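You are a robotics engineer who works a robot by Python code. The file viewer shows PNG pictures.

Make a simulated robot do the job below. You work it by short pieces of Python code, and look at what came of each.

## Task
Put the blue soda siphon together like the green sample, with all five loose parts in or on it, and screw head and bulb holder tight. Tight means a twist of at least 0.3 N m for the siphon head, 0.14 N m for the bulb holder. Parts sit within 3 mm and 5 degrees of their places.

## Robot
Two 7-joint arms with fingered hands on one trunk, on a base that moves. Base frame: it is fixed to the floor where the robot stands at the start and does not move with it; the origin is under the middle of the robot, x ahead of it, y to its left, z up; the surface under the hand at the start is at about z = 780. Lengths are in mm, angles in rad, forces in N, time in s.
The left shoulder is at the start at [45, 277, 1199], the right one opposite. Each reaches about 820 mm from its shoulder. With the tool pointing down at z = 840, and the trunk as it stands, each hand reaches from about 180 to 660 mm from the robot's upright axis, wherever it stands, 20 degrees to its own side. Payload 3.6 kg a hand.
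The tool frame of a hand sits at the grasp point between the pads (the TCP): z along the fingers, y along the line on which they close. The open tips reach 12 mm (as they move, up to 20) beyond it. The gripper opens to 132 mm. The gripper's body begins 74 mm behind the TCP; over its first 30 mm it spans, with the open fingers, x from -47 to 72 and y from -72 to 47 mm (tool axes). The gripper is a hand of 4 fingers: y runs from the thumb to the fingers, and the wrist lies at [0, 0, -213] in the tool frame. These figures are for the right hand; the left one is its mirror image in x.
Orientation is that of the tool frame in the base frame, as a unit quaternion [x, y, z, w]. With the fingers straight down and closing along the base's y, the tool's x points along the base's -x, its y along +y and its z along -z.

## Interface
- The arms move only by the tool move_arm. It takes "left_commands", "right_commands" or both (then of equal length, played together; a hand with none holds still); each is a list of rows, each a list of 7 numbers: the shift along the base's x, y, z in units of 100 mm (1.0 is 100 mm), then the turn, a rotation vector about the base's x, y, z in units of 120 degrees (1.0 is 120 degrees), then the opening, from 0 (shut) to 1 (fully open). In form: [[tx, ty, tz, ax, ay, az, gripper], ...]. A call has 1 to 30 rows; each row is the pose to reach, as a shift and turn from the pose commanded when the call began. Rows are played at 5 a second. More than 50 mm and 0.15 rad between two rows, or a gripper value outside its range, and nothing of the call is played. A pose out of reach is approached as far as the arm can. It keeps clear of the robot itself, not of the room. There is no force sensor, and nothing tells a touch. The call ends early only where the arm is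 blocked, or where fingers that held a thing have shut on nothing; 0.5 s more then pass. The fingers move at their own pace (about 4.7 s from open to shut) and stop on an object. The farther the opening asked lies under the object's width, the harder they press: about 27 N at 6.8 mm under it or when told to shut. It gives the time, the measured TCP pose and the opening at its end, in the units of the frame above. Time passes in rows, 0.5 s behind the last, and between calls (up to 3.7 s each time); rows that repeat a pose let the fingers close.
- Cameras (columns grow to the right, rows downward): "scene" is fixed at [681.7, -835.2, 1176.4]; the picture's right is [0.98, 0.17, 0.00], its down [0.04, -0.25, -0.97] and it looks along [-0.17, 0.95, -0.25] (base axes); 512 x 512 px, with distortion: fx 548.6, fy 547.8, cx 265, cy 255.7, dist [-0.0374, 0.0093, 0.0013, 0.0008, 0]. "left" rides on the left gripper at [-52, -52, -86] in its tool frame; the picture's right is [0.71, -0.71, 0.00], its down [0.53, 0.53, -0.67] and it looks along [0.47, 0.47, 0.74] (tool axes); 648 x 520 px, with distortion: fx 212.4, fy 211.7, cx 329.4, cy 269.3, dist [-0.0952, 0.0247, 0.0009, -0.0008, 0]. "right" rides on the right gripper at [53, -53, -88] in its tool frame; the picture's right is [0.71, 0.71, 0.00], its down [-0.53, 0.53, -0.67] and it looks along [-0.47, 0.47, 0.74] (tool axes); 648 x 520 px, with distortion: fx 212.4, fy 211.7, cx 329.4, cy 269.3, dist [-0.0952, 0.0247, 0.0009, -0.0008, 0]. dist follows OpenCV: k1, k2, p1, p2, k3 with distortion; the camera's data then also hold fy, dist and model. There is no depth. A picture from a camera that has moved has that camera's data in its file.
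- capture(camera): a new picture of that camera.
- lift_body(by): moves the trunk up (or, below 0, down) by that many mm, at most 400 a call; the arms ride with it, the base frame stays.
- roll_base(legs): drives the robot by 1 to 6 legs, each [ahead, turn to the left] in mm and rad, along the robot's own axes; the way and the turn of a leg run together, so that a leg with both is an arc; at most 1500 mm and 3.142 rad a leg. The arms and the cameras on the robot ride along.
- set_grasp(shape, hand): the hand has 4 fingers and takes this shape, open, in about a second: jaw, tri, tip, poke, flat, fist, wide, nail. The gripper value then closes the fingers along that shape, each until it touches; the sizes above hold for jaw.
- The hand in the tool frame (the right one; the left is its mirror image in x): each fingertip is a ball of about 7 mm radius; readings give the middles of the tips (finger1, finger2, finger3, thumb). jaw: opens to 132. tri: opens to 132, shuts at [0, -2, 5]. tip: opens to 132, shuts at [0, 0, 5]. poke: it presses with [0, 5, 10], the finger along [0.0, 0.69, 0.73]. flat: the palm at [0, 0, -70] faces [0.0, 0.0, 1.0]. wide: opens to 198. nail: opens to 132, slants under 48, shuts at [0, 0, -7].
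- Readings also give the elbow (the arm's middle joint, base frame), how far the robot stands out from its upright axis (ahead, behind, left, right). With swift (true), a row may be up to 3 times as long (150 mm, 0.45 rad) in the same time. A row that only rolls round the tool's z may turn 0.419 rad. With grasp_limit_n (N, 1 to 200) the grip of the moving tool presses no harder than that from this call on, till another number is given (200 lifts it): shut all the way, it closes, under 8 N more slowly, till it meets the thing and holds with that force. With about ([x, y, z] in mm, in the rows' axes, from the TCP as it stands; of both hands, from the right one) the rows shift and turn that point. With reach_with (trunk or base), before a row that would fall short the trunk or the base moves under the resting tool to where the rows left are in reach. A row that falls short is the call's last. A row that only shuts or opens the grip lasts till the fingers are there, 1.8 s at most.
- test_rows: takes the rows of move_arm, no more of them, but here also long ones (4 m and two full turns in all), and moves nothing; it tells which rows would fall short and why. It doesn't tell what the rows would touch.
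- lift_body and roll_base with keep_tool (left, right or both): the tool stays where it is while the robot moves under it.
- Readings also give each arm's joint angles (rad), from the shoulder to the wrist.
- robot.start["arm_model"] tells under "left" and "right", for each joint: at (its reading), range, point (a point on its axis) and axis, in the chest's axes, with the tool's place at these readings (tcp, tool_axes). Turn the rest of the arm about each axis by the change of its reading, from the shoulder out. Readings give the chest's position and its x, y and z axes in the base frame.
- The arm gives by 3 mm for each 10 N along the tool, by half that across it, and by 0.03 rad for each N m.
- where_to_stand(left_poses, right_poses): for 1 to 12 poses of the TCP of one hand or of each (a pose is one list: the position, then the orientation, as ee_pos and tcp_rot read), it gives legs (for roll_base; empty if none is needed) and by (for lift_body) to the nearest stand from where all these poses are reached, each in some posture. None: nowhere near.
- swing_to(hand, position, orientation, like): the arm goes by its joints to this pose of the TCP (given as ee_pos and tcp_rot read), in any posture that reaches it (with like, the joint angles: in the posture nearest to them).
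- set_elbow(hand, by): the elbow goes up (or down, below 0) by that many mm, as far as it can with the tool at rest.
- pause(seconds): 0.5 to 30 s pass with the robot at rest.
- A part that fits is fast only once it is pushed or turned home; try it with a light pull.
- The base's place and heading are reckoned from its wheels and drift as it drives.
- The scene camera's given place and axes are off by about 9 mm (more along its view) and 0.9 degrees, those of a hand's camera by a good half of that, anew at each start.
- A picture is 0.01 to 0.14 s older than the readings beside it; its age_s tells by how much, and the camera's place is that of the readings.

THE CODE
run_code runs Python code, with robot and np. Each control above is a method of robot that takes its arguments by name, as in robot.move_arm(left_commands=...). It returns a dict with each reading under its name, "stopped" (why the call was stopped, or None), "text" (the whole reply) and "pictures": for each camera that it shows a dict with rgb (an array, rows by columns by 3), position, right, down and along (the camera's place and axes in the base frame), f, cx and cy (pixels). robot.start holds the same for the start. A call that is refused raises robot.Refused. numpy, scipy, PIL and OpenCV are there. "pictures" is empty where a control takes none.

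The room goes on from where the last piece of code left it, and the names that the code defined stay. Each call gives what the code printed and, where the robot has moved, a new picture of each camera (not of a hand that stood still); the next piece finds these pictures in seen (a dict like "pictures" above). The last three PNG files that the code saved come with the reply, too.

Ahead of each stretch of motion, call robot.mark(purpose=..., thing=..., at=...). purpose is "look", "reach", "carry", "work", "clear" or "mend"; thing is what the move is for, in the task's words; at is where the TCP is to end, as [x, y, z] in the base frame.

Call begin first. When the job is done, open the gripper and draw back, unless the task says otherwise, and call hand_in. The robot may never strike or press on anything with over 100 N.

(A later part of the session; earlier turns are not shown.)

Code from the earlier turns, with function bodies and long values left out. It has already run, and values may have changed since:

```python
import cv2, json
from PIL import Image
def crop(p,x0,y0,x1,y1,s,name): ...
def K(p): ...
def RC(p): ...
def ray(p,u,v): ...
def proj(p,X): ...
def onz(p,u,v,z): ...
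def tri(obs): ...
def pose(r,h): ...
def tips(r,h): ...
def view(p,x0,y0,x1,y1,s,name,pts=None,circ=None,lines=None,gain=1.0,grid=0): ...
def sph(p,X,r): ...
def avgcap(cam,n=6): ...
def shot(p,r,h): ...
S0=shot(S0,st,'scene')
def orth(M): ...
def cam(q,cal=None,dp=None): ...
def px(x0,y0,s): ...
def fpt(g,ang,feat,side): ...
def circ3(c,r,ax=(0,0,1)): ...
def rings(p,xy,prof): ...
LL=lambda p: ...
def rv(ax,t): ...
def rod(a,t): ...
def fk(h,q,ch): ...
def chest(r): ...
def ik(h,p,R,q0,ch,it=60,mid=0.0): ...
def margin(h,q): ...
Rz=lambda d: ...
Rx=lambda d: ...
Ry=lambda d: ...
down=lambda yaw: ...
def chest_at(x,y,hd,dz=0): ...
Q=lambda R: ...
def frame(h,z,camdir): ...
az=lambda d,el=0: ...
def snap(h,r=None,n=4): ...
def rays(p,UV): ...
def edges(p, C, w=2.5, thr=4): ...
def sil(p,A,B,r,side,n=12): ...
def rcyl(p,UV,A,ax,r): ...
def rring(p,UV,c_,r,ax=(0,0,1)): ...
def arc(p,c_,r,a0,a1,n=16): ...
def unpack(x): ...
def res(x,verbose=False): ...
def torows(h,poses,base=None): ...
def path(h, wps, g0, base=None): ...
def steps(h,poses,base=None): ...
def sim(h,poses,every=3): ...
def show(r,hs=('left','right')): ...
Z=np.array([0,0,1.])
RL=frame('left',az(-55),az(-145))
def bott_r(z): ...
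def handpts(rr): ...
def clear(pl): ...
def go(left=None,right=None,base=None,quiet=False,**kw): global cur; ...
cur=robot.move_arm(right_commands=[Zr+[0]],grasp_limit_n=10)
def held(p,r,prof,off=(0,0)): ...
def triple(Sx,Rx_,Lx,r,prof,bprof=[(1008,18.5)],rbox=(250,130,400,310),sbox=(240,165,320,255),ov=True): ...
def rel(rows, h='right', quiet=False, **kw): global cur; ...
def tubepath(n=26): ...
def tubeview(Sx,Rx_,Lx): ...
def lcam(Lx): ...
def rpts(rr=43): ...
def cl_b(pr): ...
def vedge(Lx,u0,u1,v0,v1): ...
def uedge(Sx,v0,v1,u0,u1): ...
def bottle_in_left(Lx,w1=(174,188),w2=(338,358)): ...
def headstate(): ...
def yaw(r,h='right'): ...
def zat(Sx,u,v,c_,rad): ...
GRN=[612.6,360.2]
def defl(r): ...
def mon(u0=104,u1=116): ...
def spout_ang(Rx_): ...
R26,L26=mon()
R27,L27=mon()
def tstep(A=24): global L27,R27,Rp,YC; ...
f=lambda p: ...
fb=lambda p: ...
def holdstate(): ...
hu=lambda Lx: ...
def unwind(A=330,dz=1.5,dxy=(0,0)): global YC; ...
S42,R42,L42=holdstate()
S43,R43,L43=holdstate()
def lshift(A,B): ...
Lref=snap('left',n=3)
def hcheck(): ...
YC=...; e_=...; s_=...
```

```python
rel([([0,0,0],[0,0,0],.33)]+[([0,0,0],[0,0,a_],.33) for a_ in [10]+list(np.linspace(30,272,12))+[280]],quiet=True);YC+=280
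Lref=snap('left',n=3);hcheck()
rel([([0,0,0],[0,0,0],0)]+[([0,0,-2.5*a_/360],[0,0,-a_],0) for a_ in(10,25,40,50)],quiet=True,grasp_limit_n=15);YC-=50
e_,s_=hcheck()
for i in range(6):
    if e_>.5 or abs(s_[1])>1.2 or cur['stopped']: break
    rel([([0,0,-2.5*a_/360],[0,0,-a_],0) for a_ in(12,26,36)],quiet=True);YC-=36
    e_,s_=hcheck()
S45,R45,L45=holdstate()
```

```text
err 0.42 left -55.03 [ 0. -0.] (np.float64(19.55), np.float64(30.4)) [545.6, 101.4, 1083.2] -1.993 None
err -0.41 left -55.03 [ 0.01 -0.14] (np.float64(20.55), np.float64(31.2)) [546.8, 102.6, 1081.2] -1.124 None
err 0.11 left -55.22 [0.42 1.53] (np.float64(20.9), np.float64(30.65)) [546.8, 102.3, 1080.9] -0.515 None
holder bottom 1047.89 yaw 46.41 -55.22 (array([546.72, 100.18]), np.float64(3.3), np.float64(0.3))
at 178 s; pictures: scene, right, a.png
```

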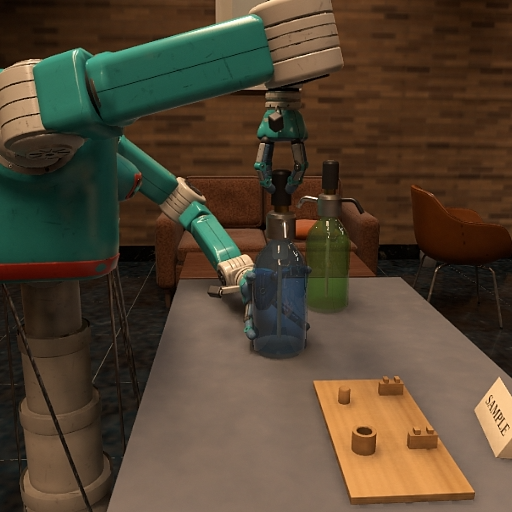

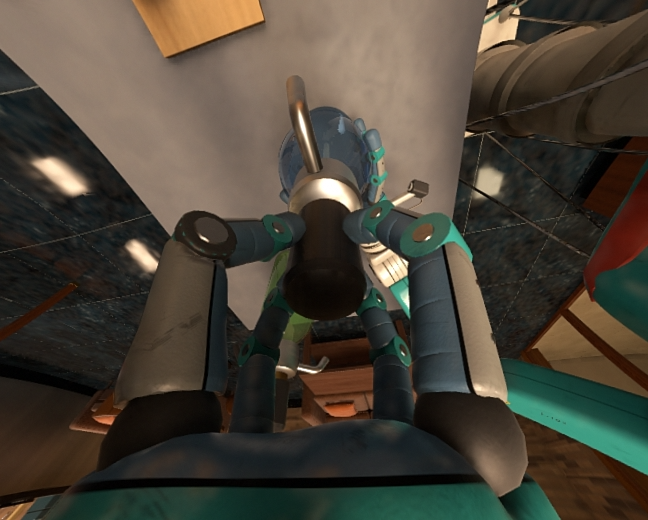

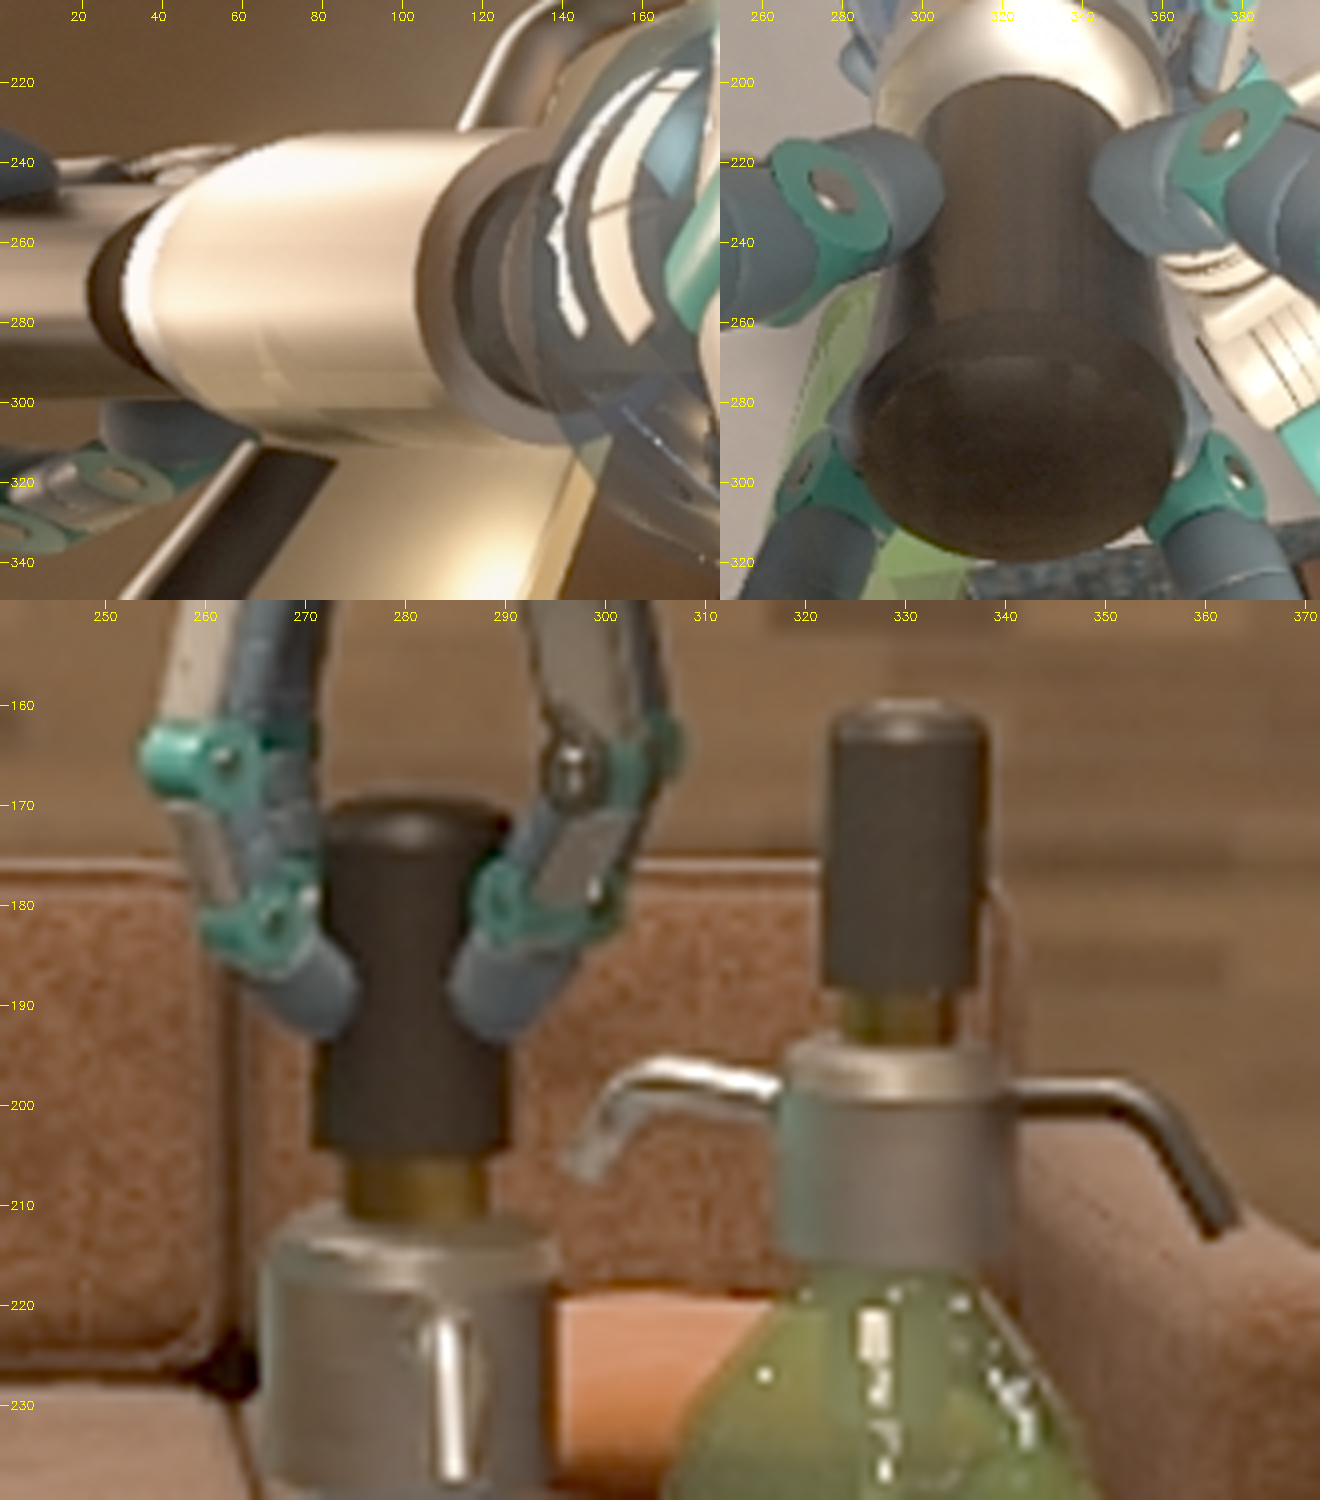

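```python
rel([([0,0,0],[0,0,-a_],0) for a_ in(5,10,14)],quiet=True);YC-=14
e_,s_=hcheck()
S46,R46,L46=holdstate()
# rotation of the left camera from far background, vs. the unloaded reference
def lrot(A,B):
    g_=lambda x:np.clip(np.asarray(x['rgb'],np.float32).mean(2)*1.5,0,255).astype(np.uint8)
    m=np.zeros((520,648),np.uint8);m[5:175,235:350]=255
    p0=cv2.goodFeaturesToTrack(g_(A),60,.03,4,mask=m);p1,ok,_=cv2.calcOpticalFlowPyrLK(g_(A),g_(B),p0,None,winSize=(13,13))
    p=cam(A);d0=rays(p,p0[ok==1]);d1=rays(p,p1[ok==1]);return np.degrees(np.median(np.arctan2(d0[:,1],d0[:,0])-np.arctan2(d1[:,1],d1[:,0])))
print('left yaw change: holder',lrot(Lref,L45),lrot(Lref,L46),' head',lrot(L26,L27))
```

```text
err 0.8 left -55.81 [0.41 4.13] (np.float64(20.8), np.float64(30.5)) [546.9, 102.4, 1080.9] -0.284 None
holder bottom 1047.89 yaw 33.1 -55.81 (array([546.92, 100.89]), np.float64(3.7), np.float64(0.2))
left yaw change: holder -0.25594102236943533 -0.7031645234257851  head -1.0348965225913624
at 179 s; pictures: scene, right, a.png
```

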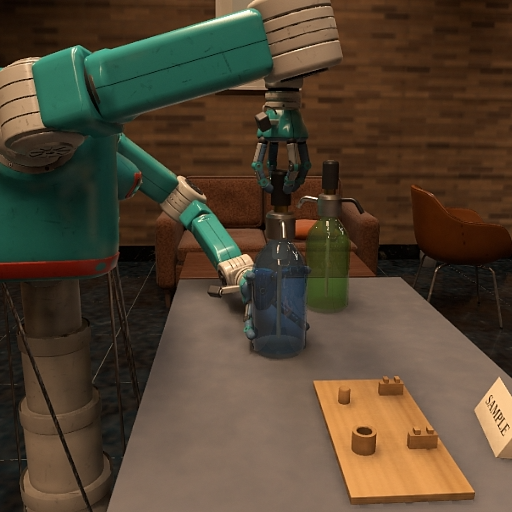

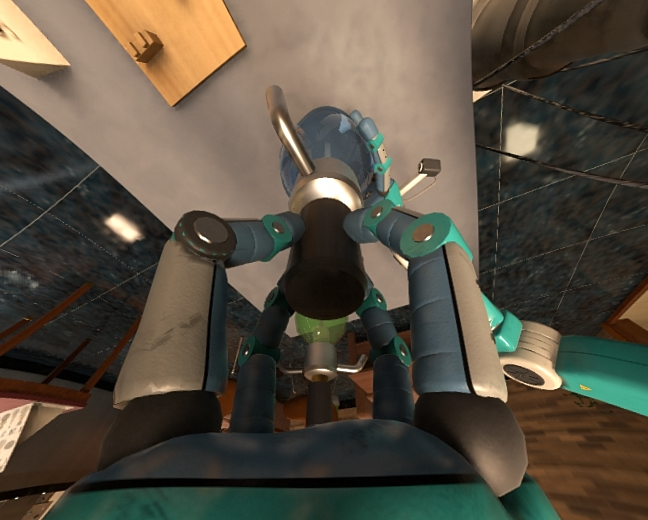

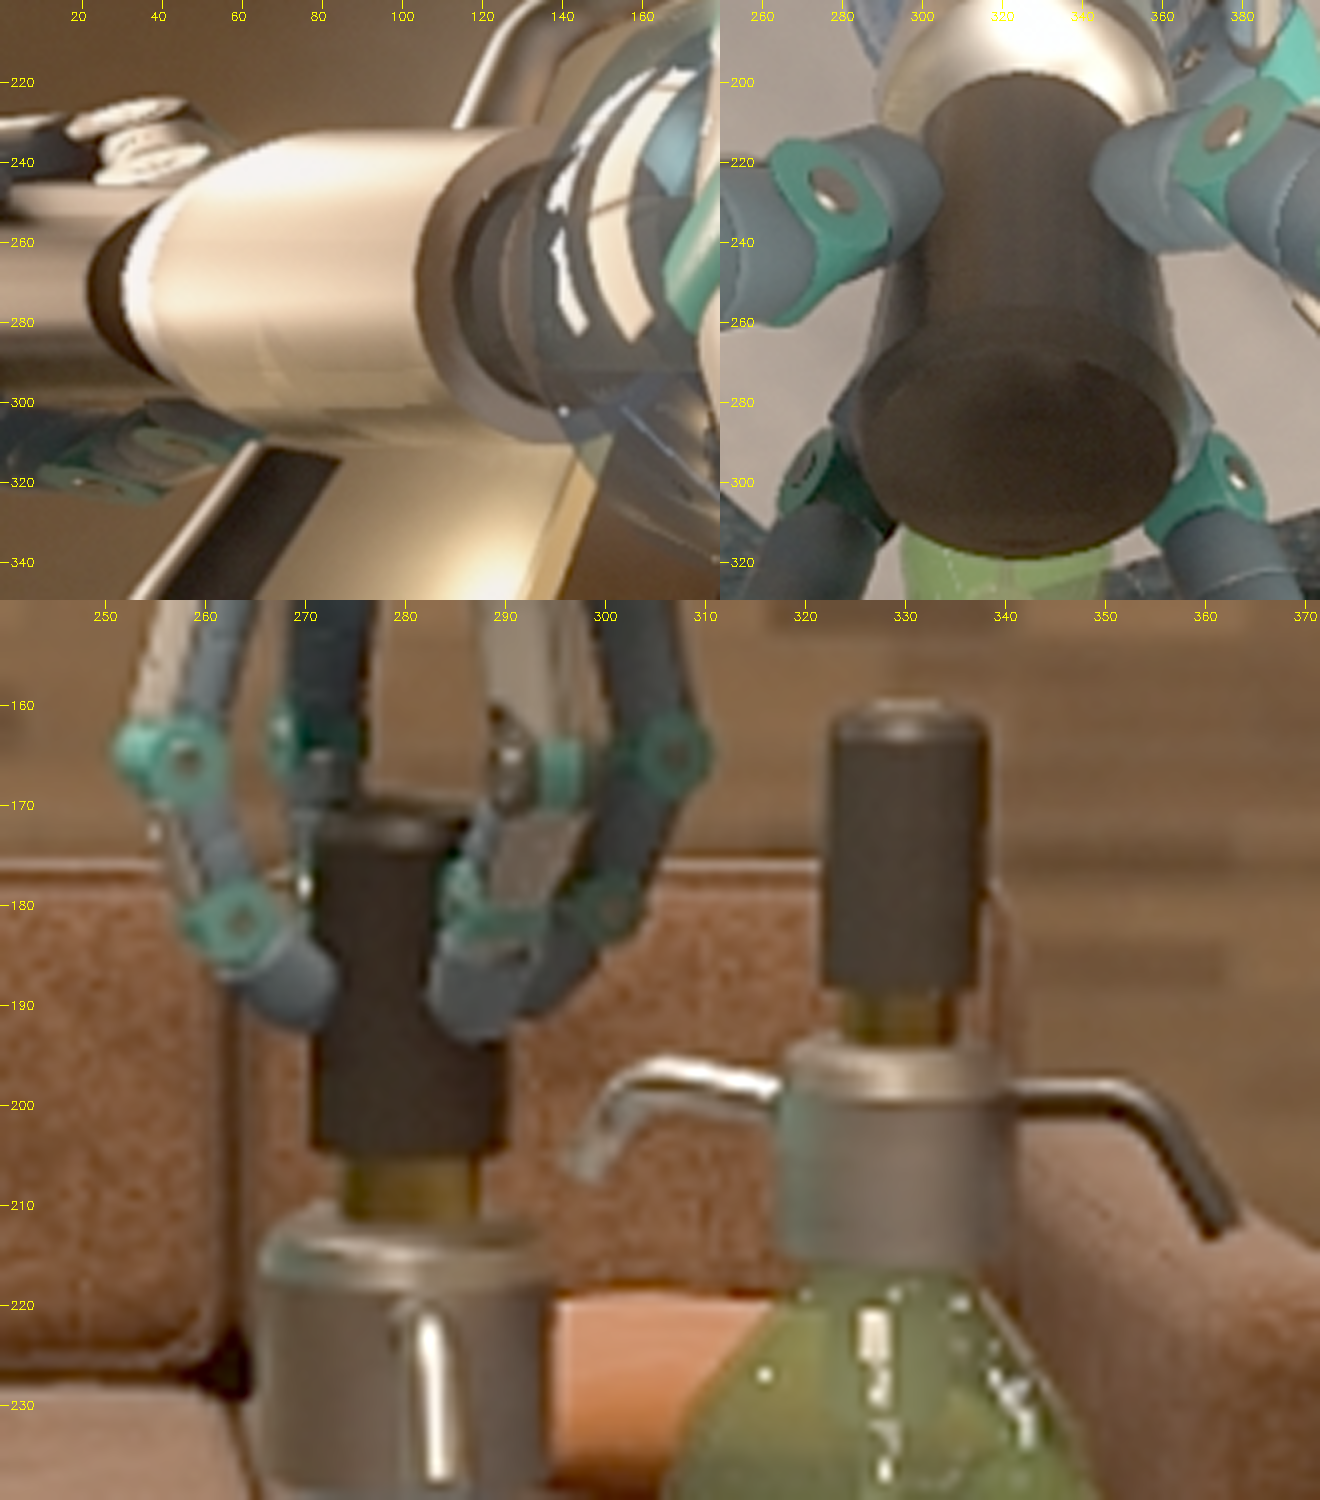

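```python
robot.mark(purpose='clear',thing='blue soda siphon',at=[575,-70,1150])
p0,R0_=pose(cur,'right');l0,Rl0=pose(cur,'left');RLend=RL
pr=path('right',[(4,p0,R0_,.42),(8,p0+[0,-2,58],R0_,.5),(15,np.array([575,-70,1150]),R0_,.75),(16,np.array([575,-70,1150]),R0_,.75)],.42)
pl=[]
for k_ in range(16):
    s=np.clip((k_-7)/8,0,1);s=s*s*(3-2*s)
    pl.append((l0-110*s*az(-55)+20*s*s*Z,Rl0,.70 if k_<3 else .86))
print(steps('right',pr),steps('left',pl))
t=robot.test_rows(left_commands=torows('left',pl),right_commands=torows('right',pr))['text'];print(t)
if t.startswith('every row'):
    go(pl,pr)
    S47,R47,L47=snap('scene',n=8),snap('right'),snap('left')
    B=np.array([545.5,101.5,0]);prof=[(990.5,25.3),(1047.9,17.3),(1103,17.3),(783,47)]
    view(cam(S47),230,145,380,370,5,'a.png',lines=rings(cam(S47),B,prof)+rings(cam(S47),GRN,prof),gain=1.7)
    d=np.abs(S47['rgb']-S0['rgb']).mean(2);Image.fromarray(np.clip(d*4,0,255).astype(np.uint8)).resize((768,768)).save('b.png')
```

```text
(np.float64(36.57326532255501), 1.6186035654989934e-17) (np.float64(20.657648344453825), 0.0)
every row is in reach
left fingertips at the last pose, as now bent (base frame): [[440.0, 160.0, 944.0], [529.0, 221.0, 944.0], [528.0, 221.0, 837.0], [439.0, 160.0, 836.0]]
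right fingertips at the last pose, as now bent (base frame): [[555.0, -82.0, 1146.0], [562.0, -52.0, 1146.0], [590.0, -60.0, 1146.0], [585.0, -88.0, 1146.0]]
t 184.9 stopped None chest [149.7, 17.8, 1179.8]
left [482.1 192.8 890.9] z [ 572. -820.   -2.] w 170.7 tips [[-91.7, -0.2, -7.5], [0.2, 91.3, -7.3], [92.4, -0.2, -7.5], [-0.5, -91.9, -8.2]] q [0.827, 0.815, -1.51, 1.766, -2.473, -0.476, -2.114] elbow [173.3, 534.2, 1035.9]
right [ 574.1  -70.9 1152.7] z [    2.    -6. -1000.] w 98.0 tips [[55.9, -0.1, 5.2], [0.5, 55.5, 6.5], [-55.8, -0.6, 5.2], [0.4, -55.6, 5.2]] q [1.702, 1.344, -1.122, 2.1, 2.04, -1.733, -0.51] elbow [563.0, -350.2, 1308.9]
["left joints allow a turn about the tool's z of: [1.222, -5.411]", "right joints allow a turn about the tool's z of: [3.665, -2.618]"]
at 185 s; pictures: scene, right, left, a.png, b.png
```

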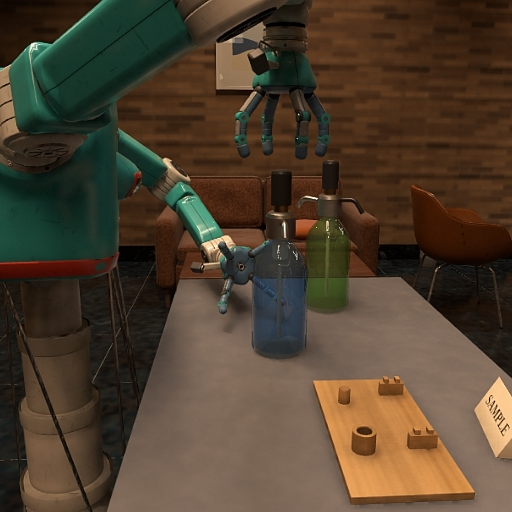

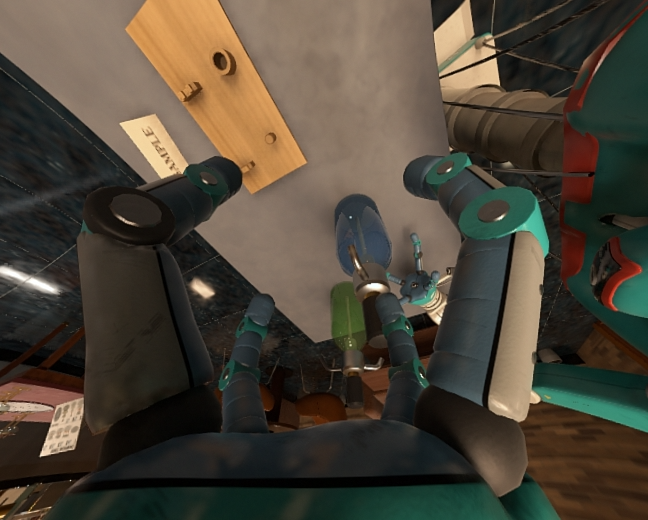

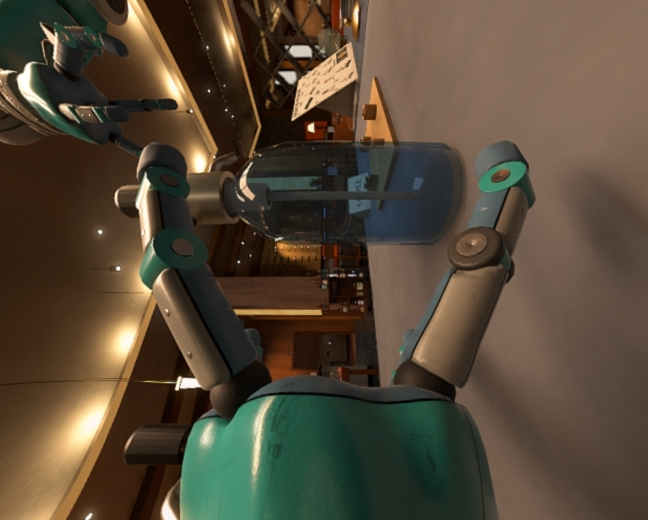

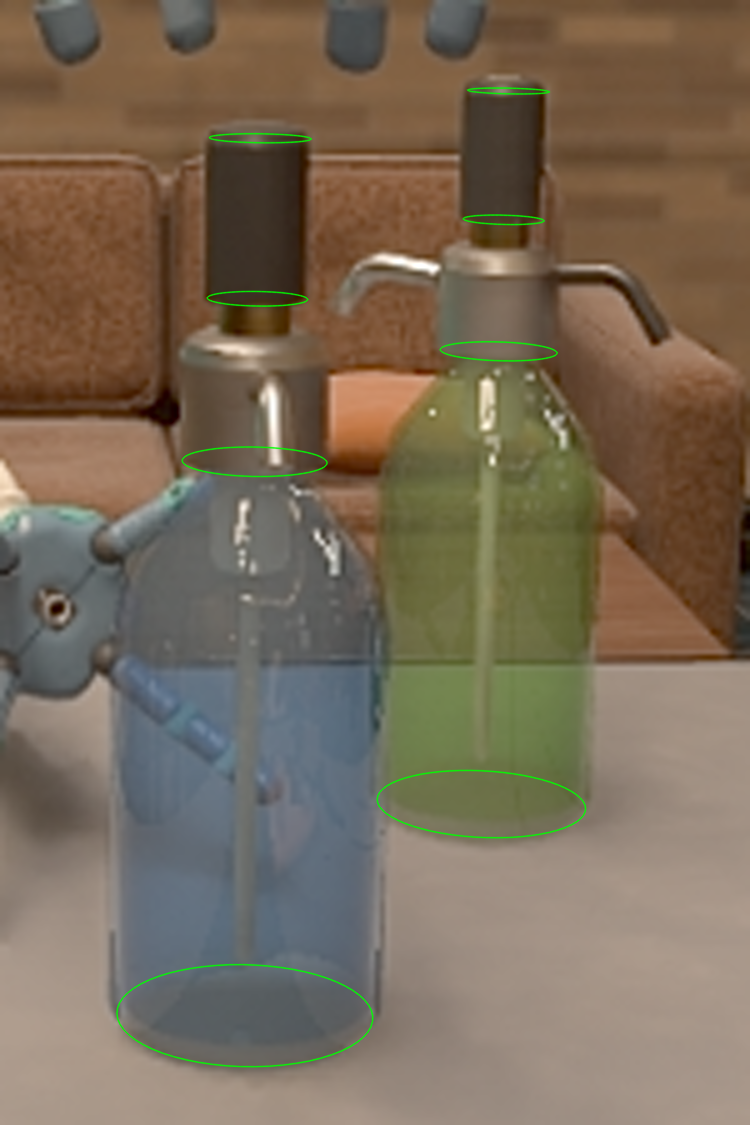

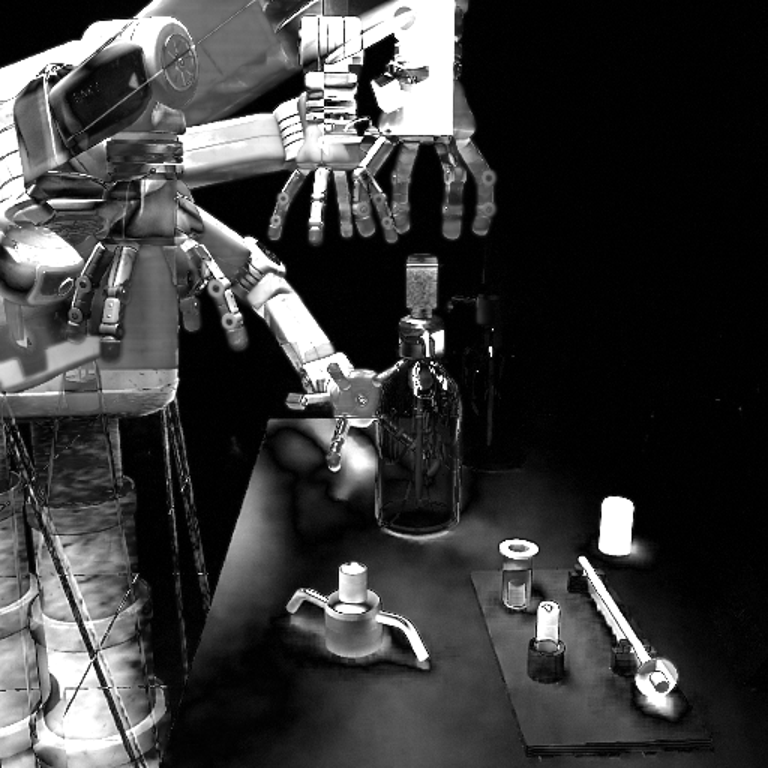

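Request:
hand_in()

```text
Handed in.
```

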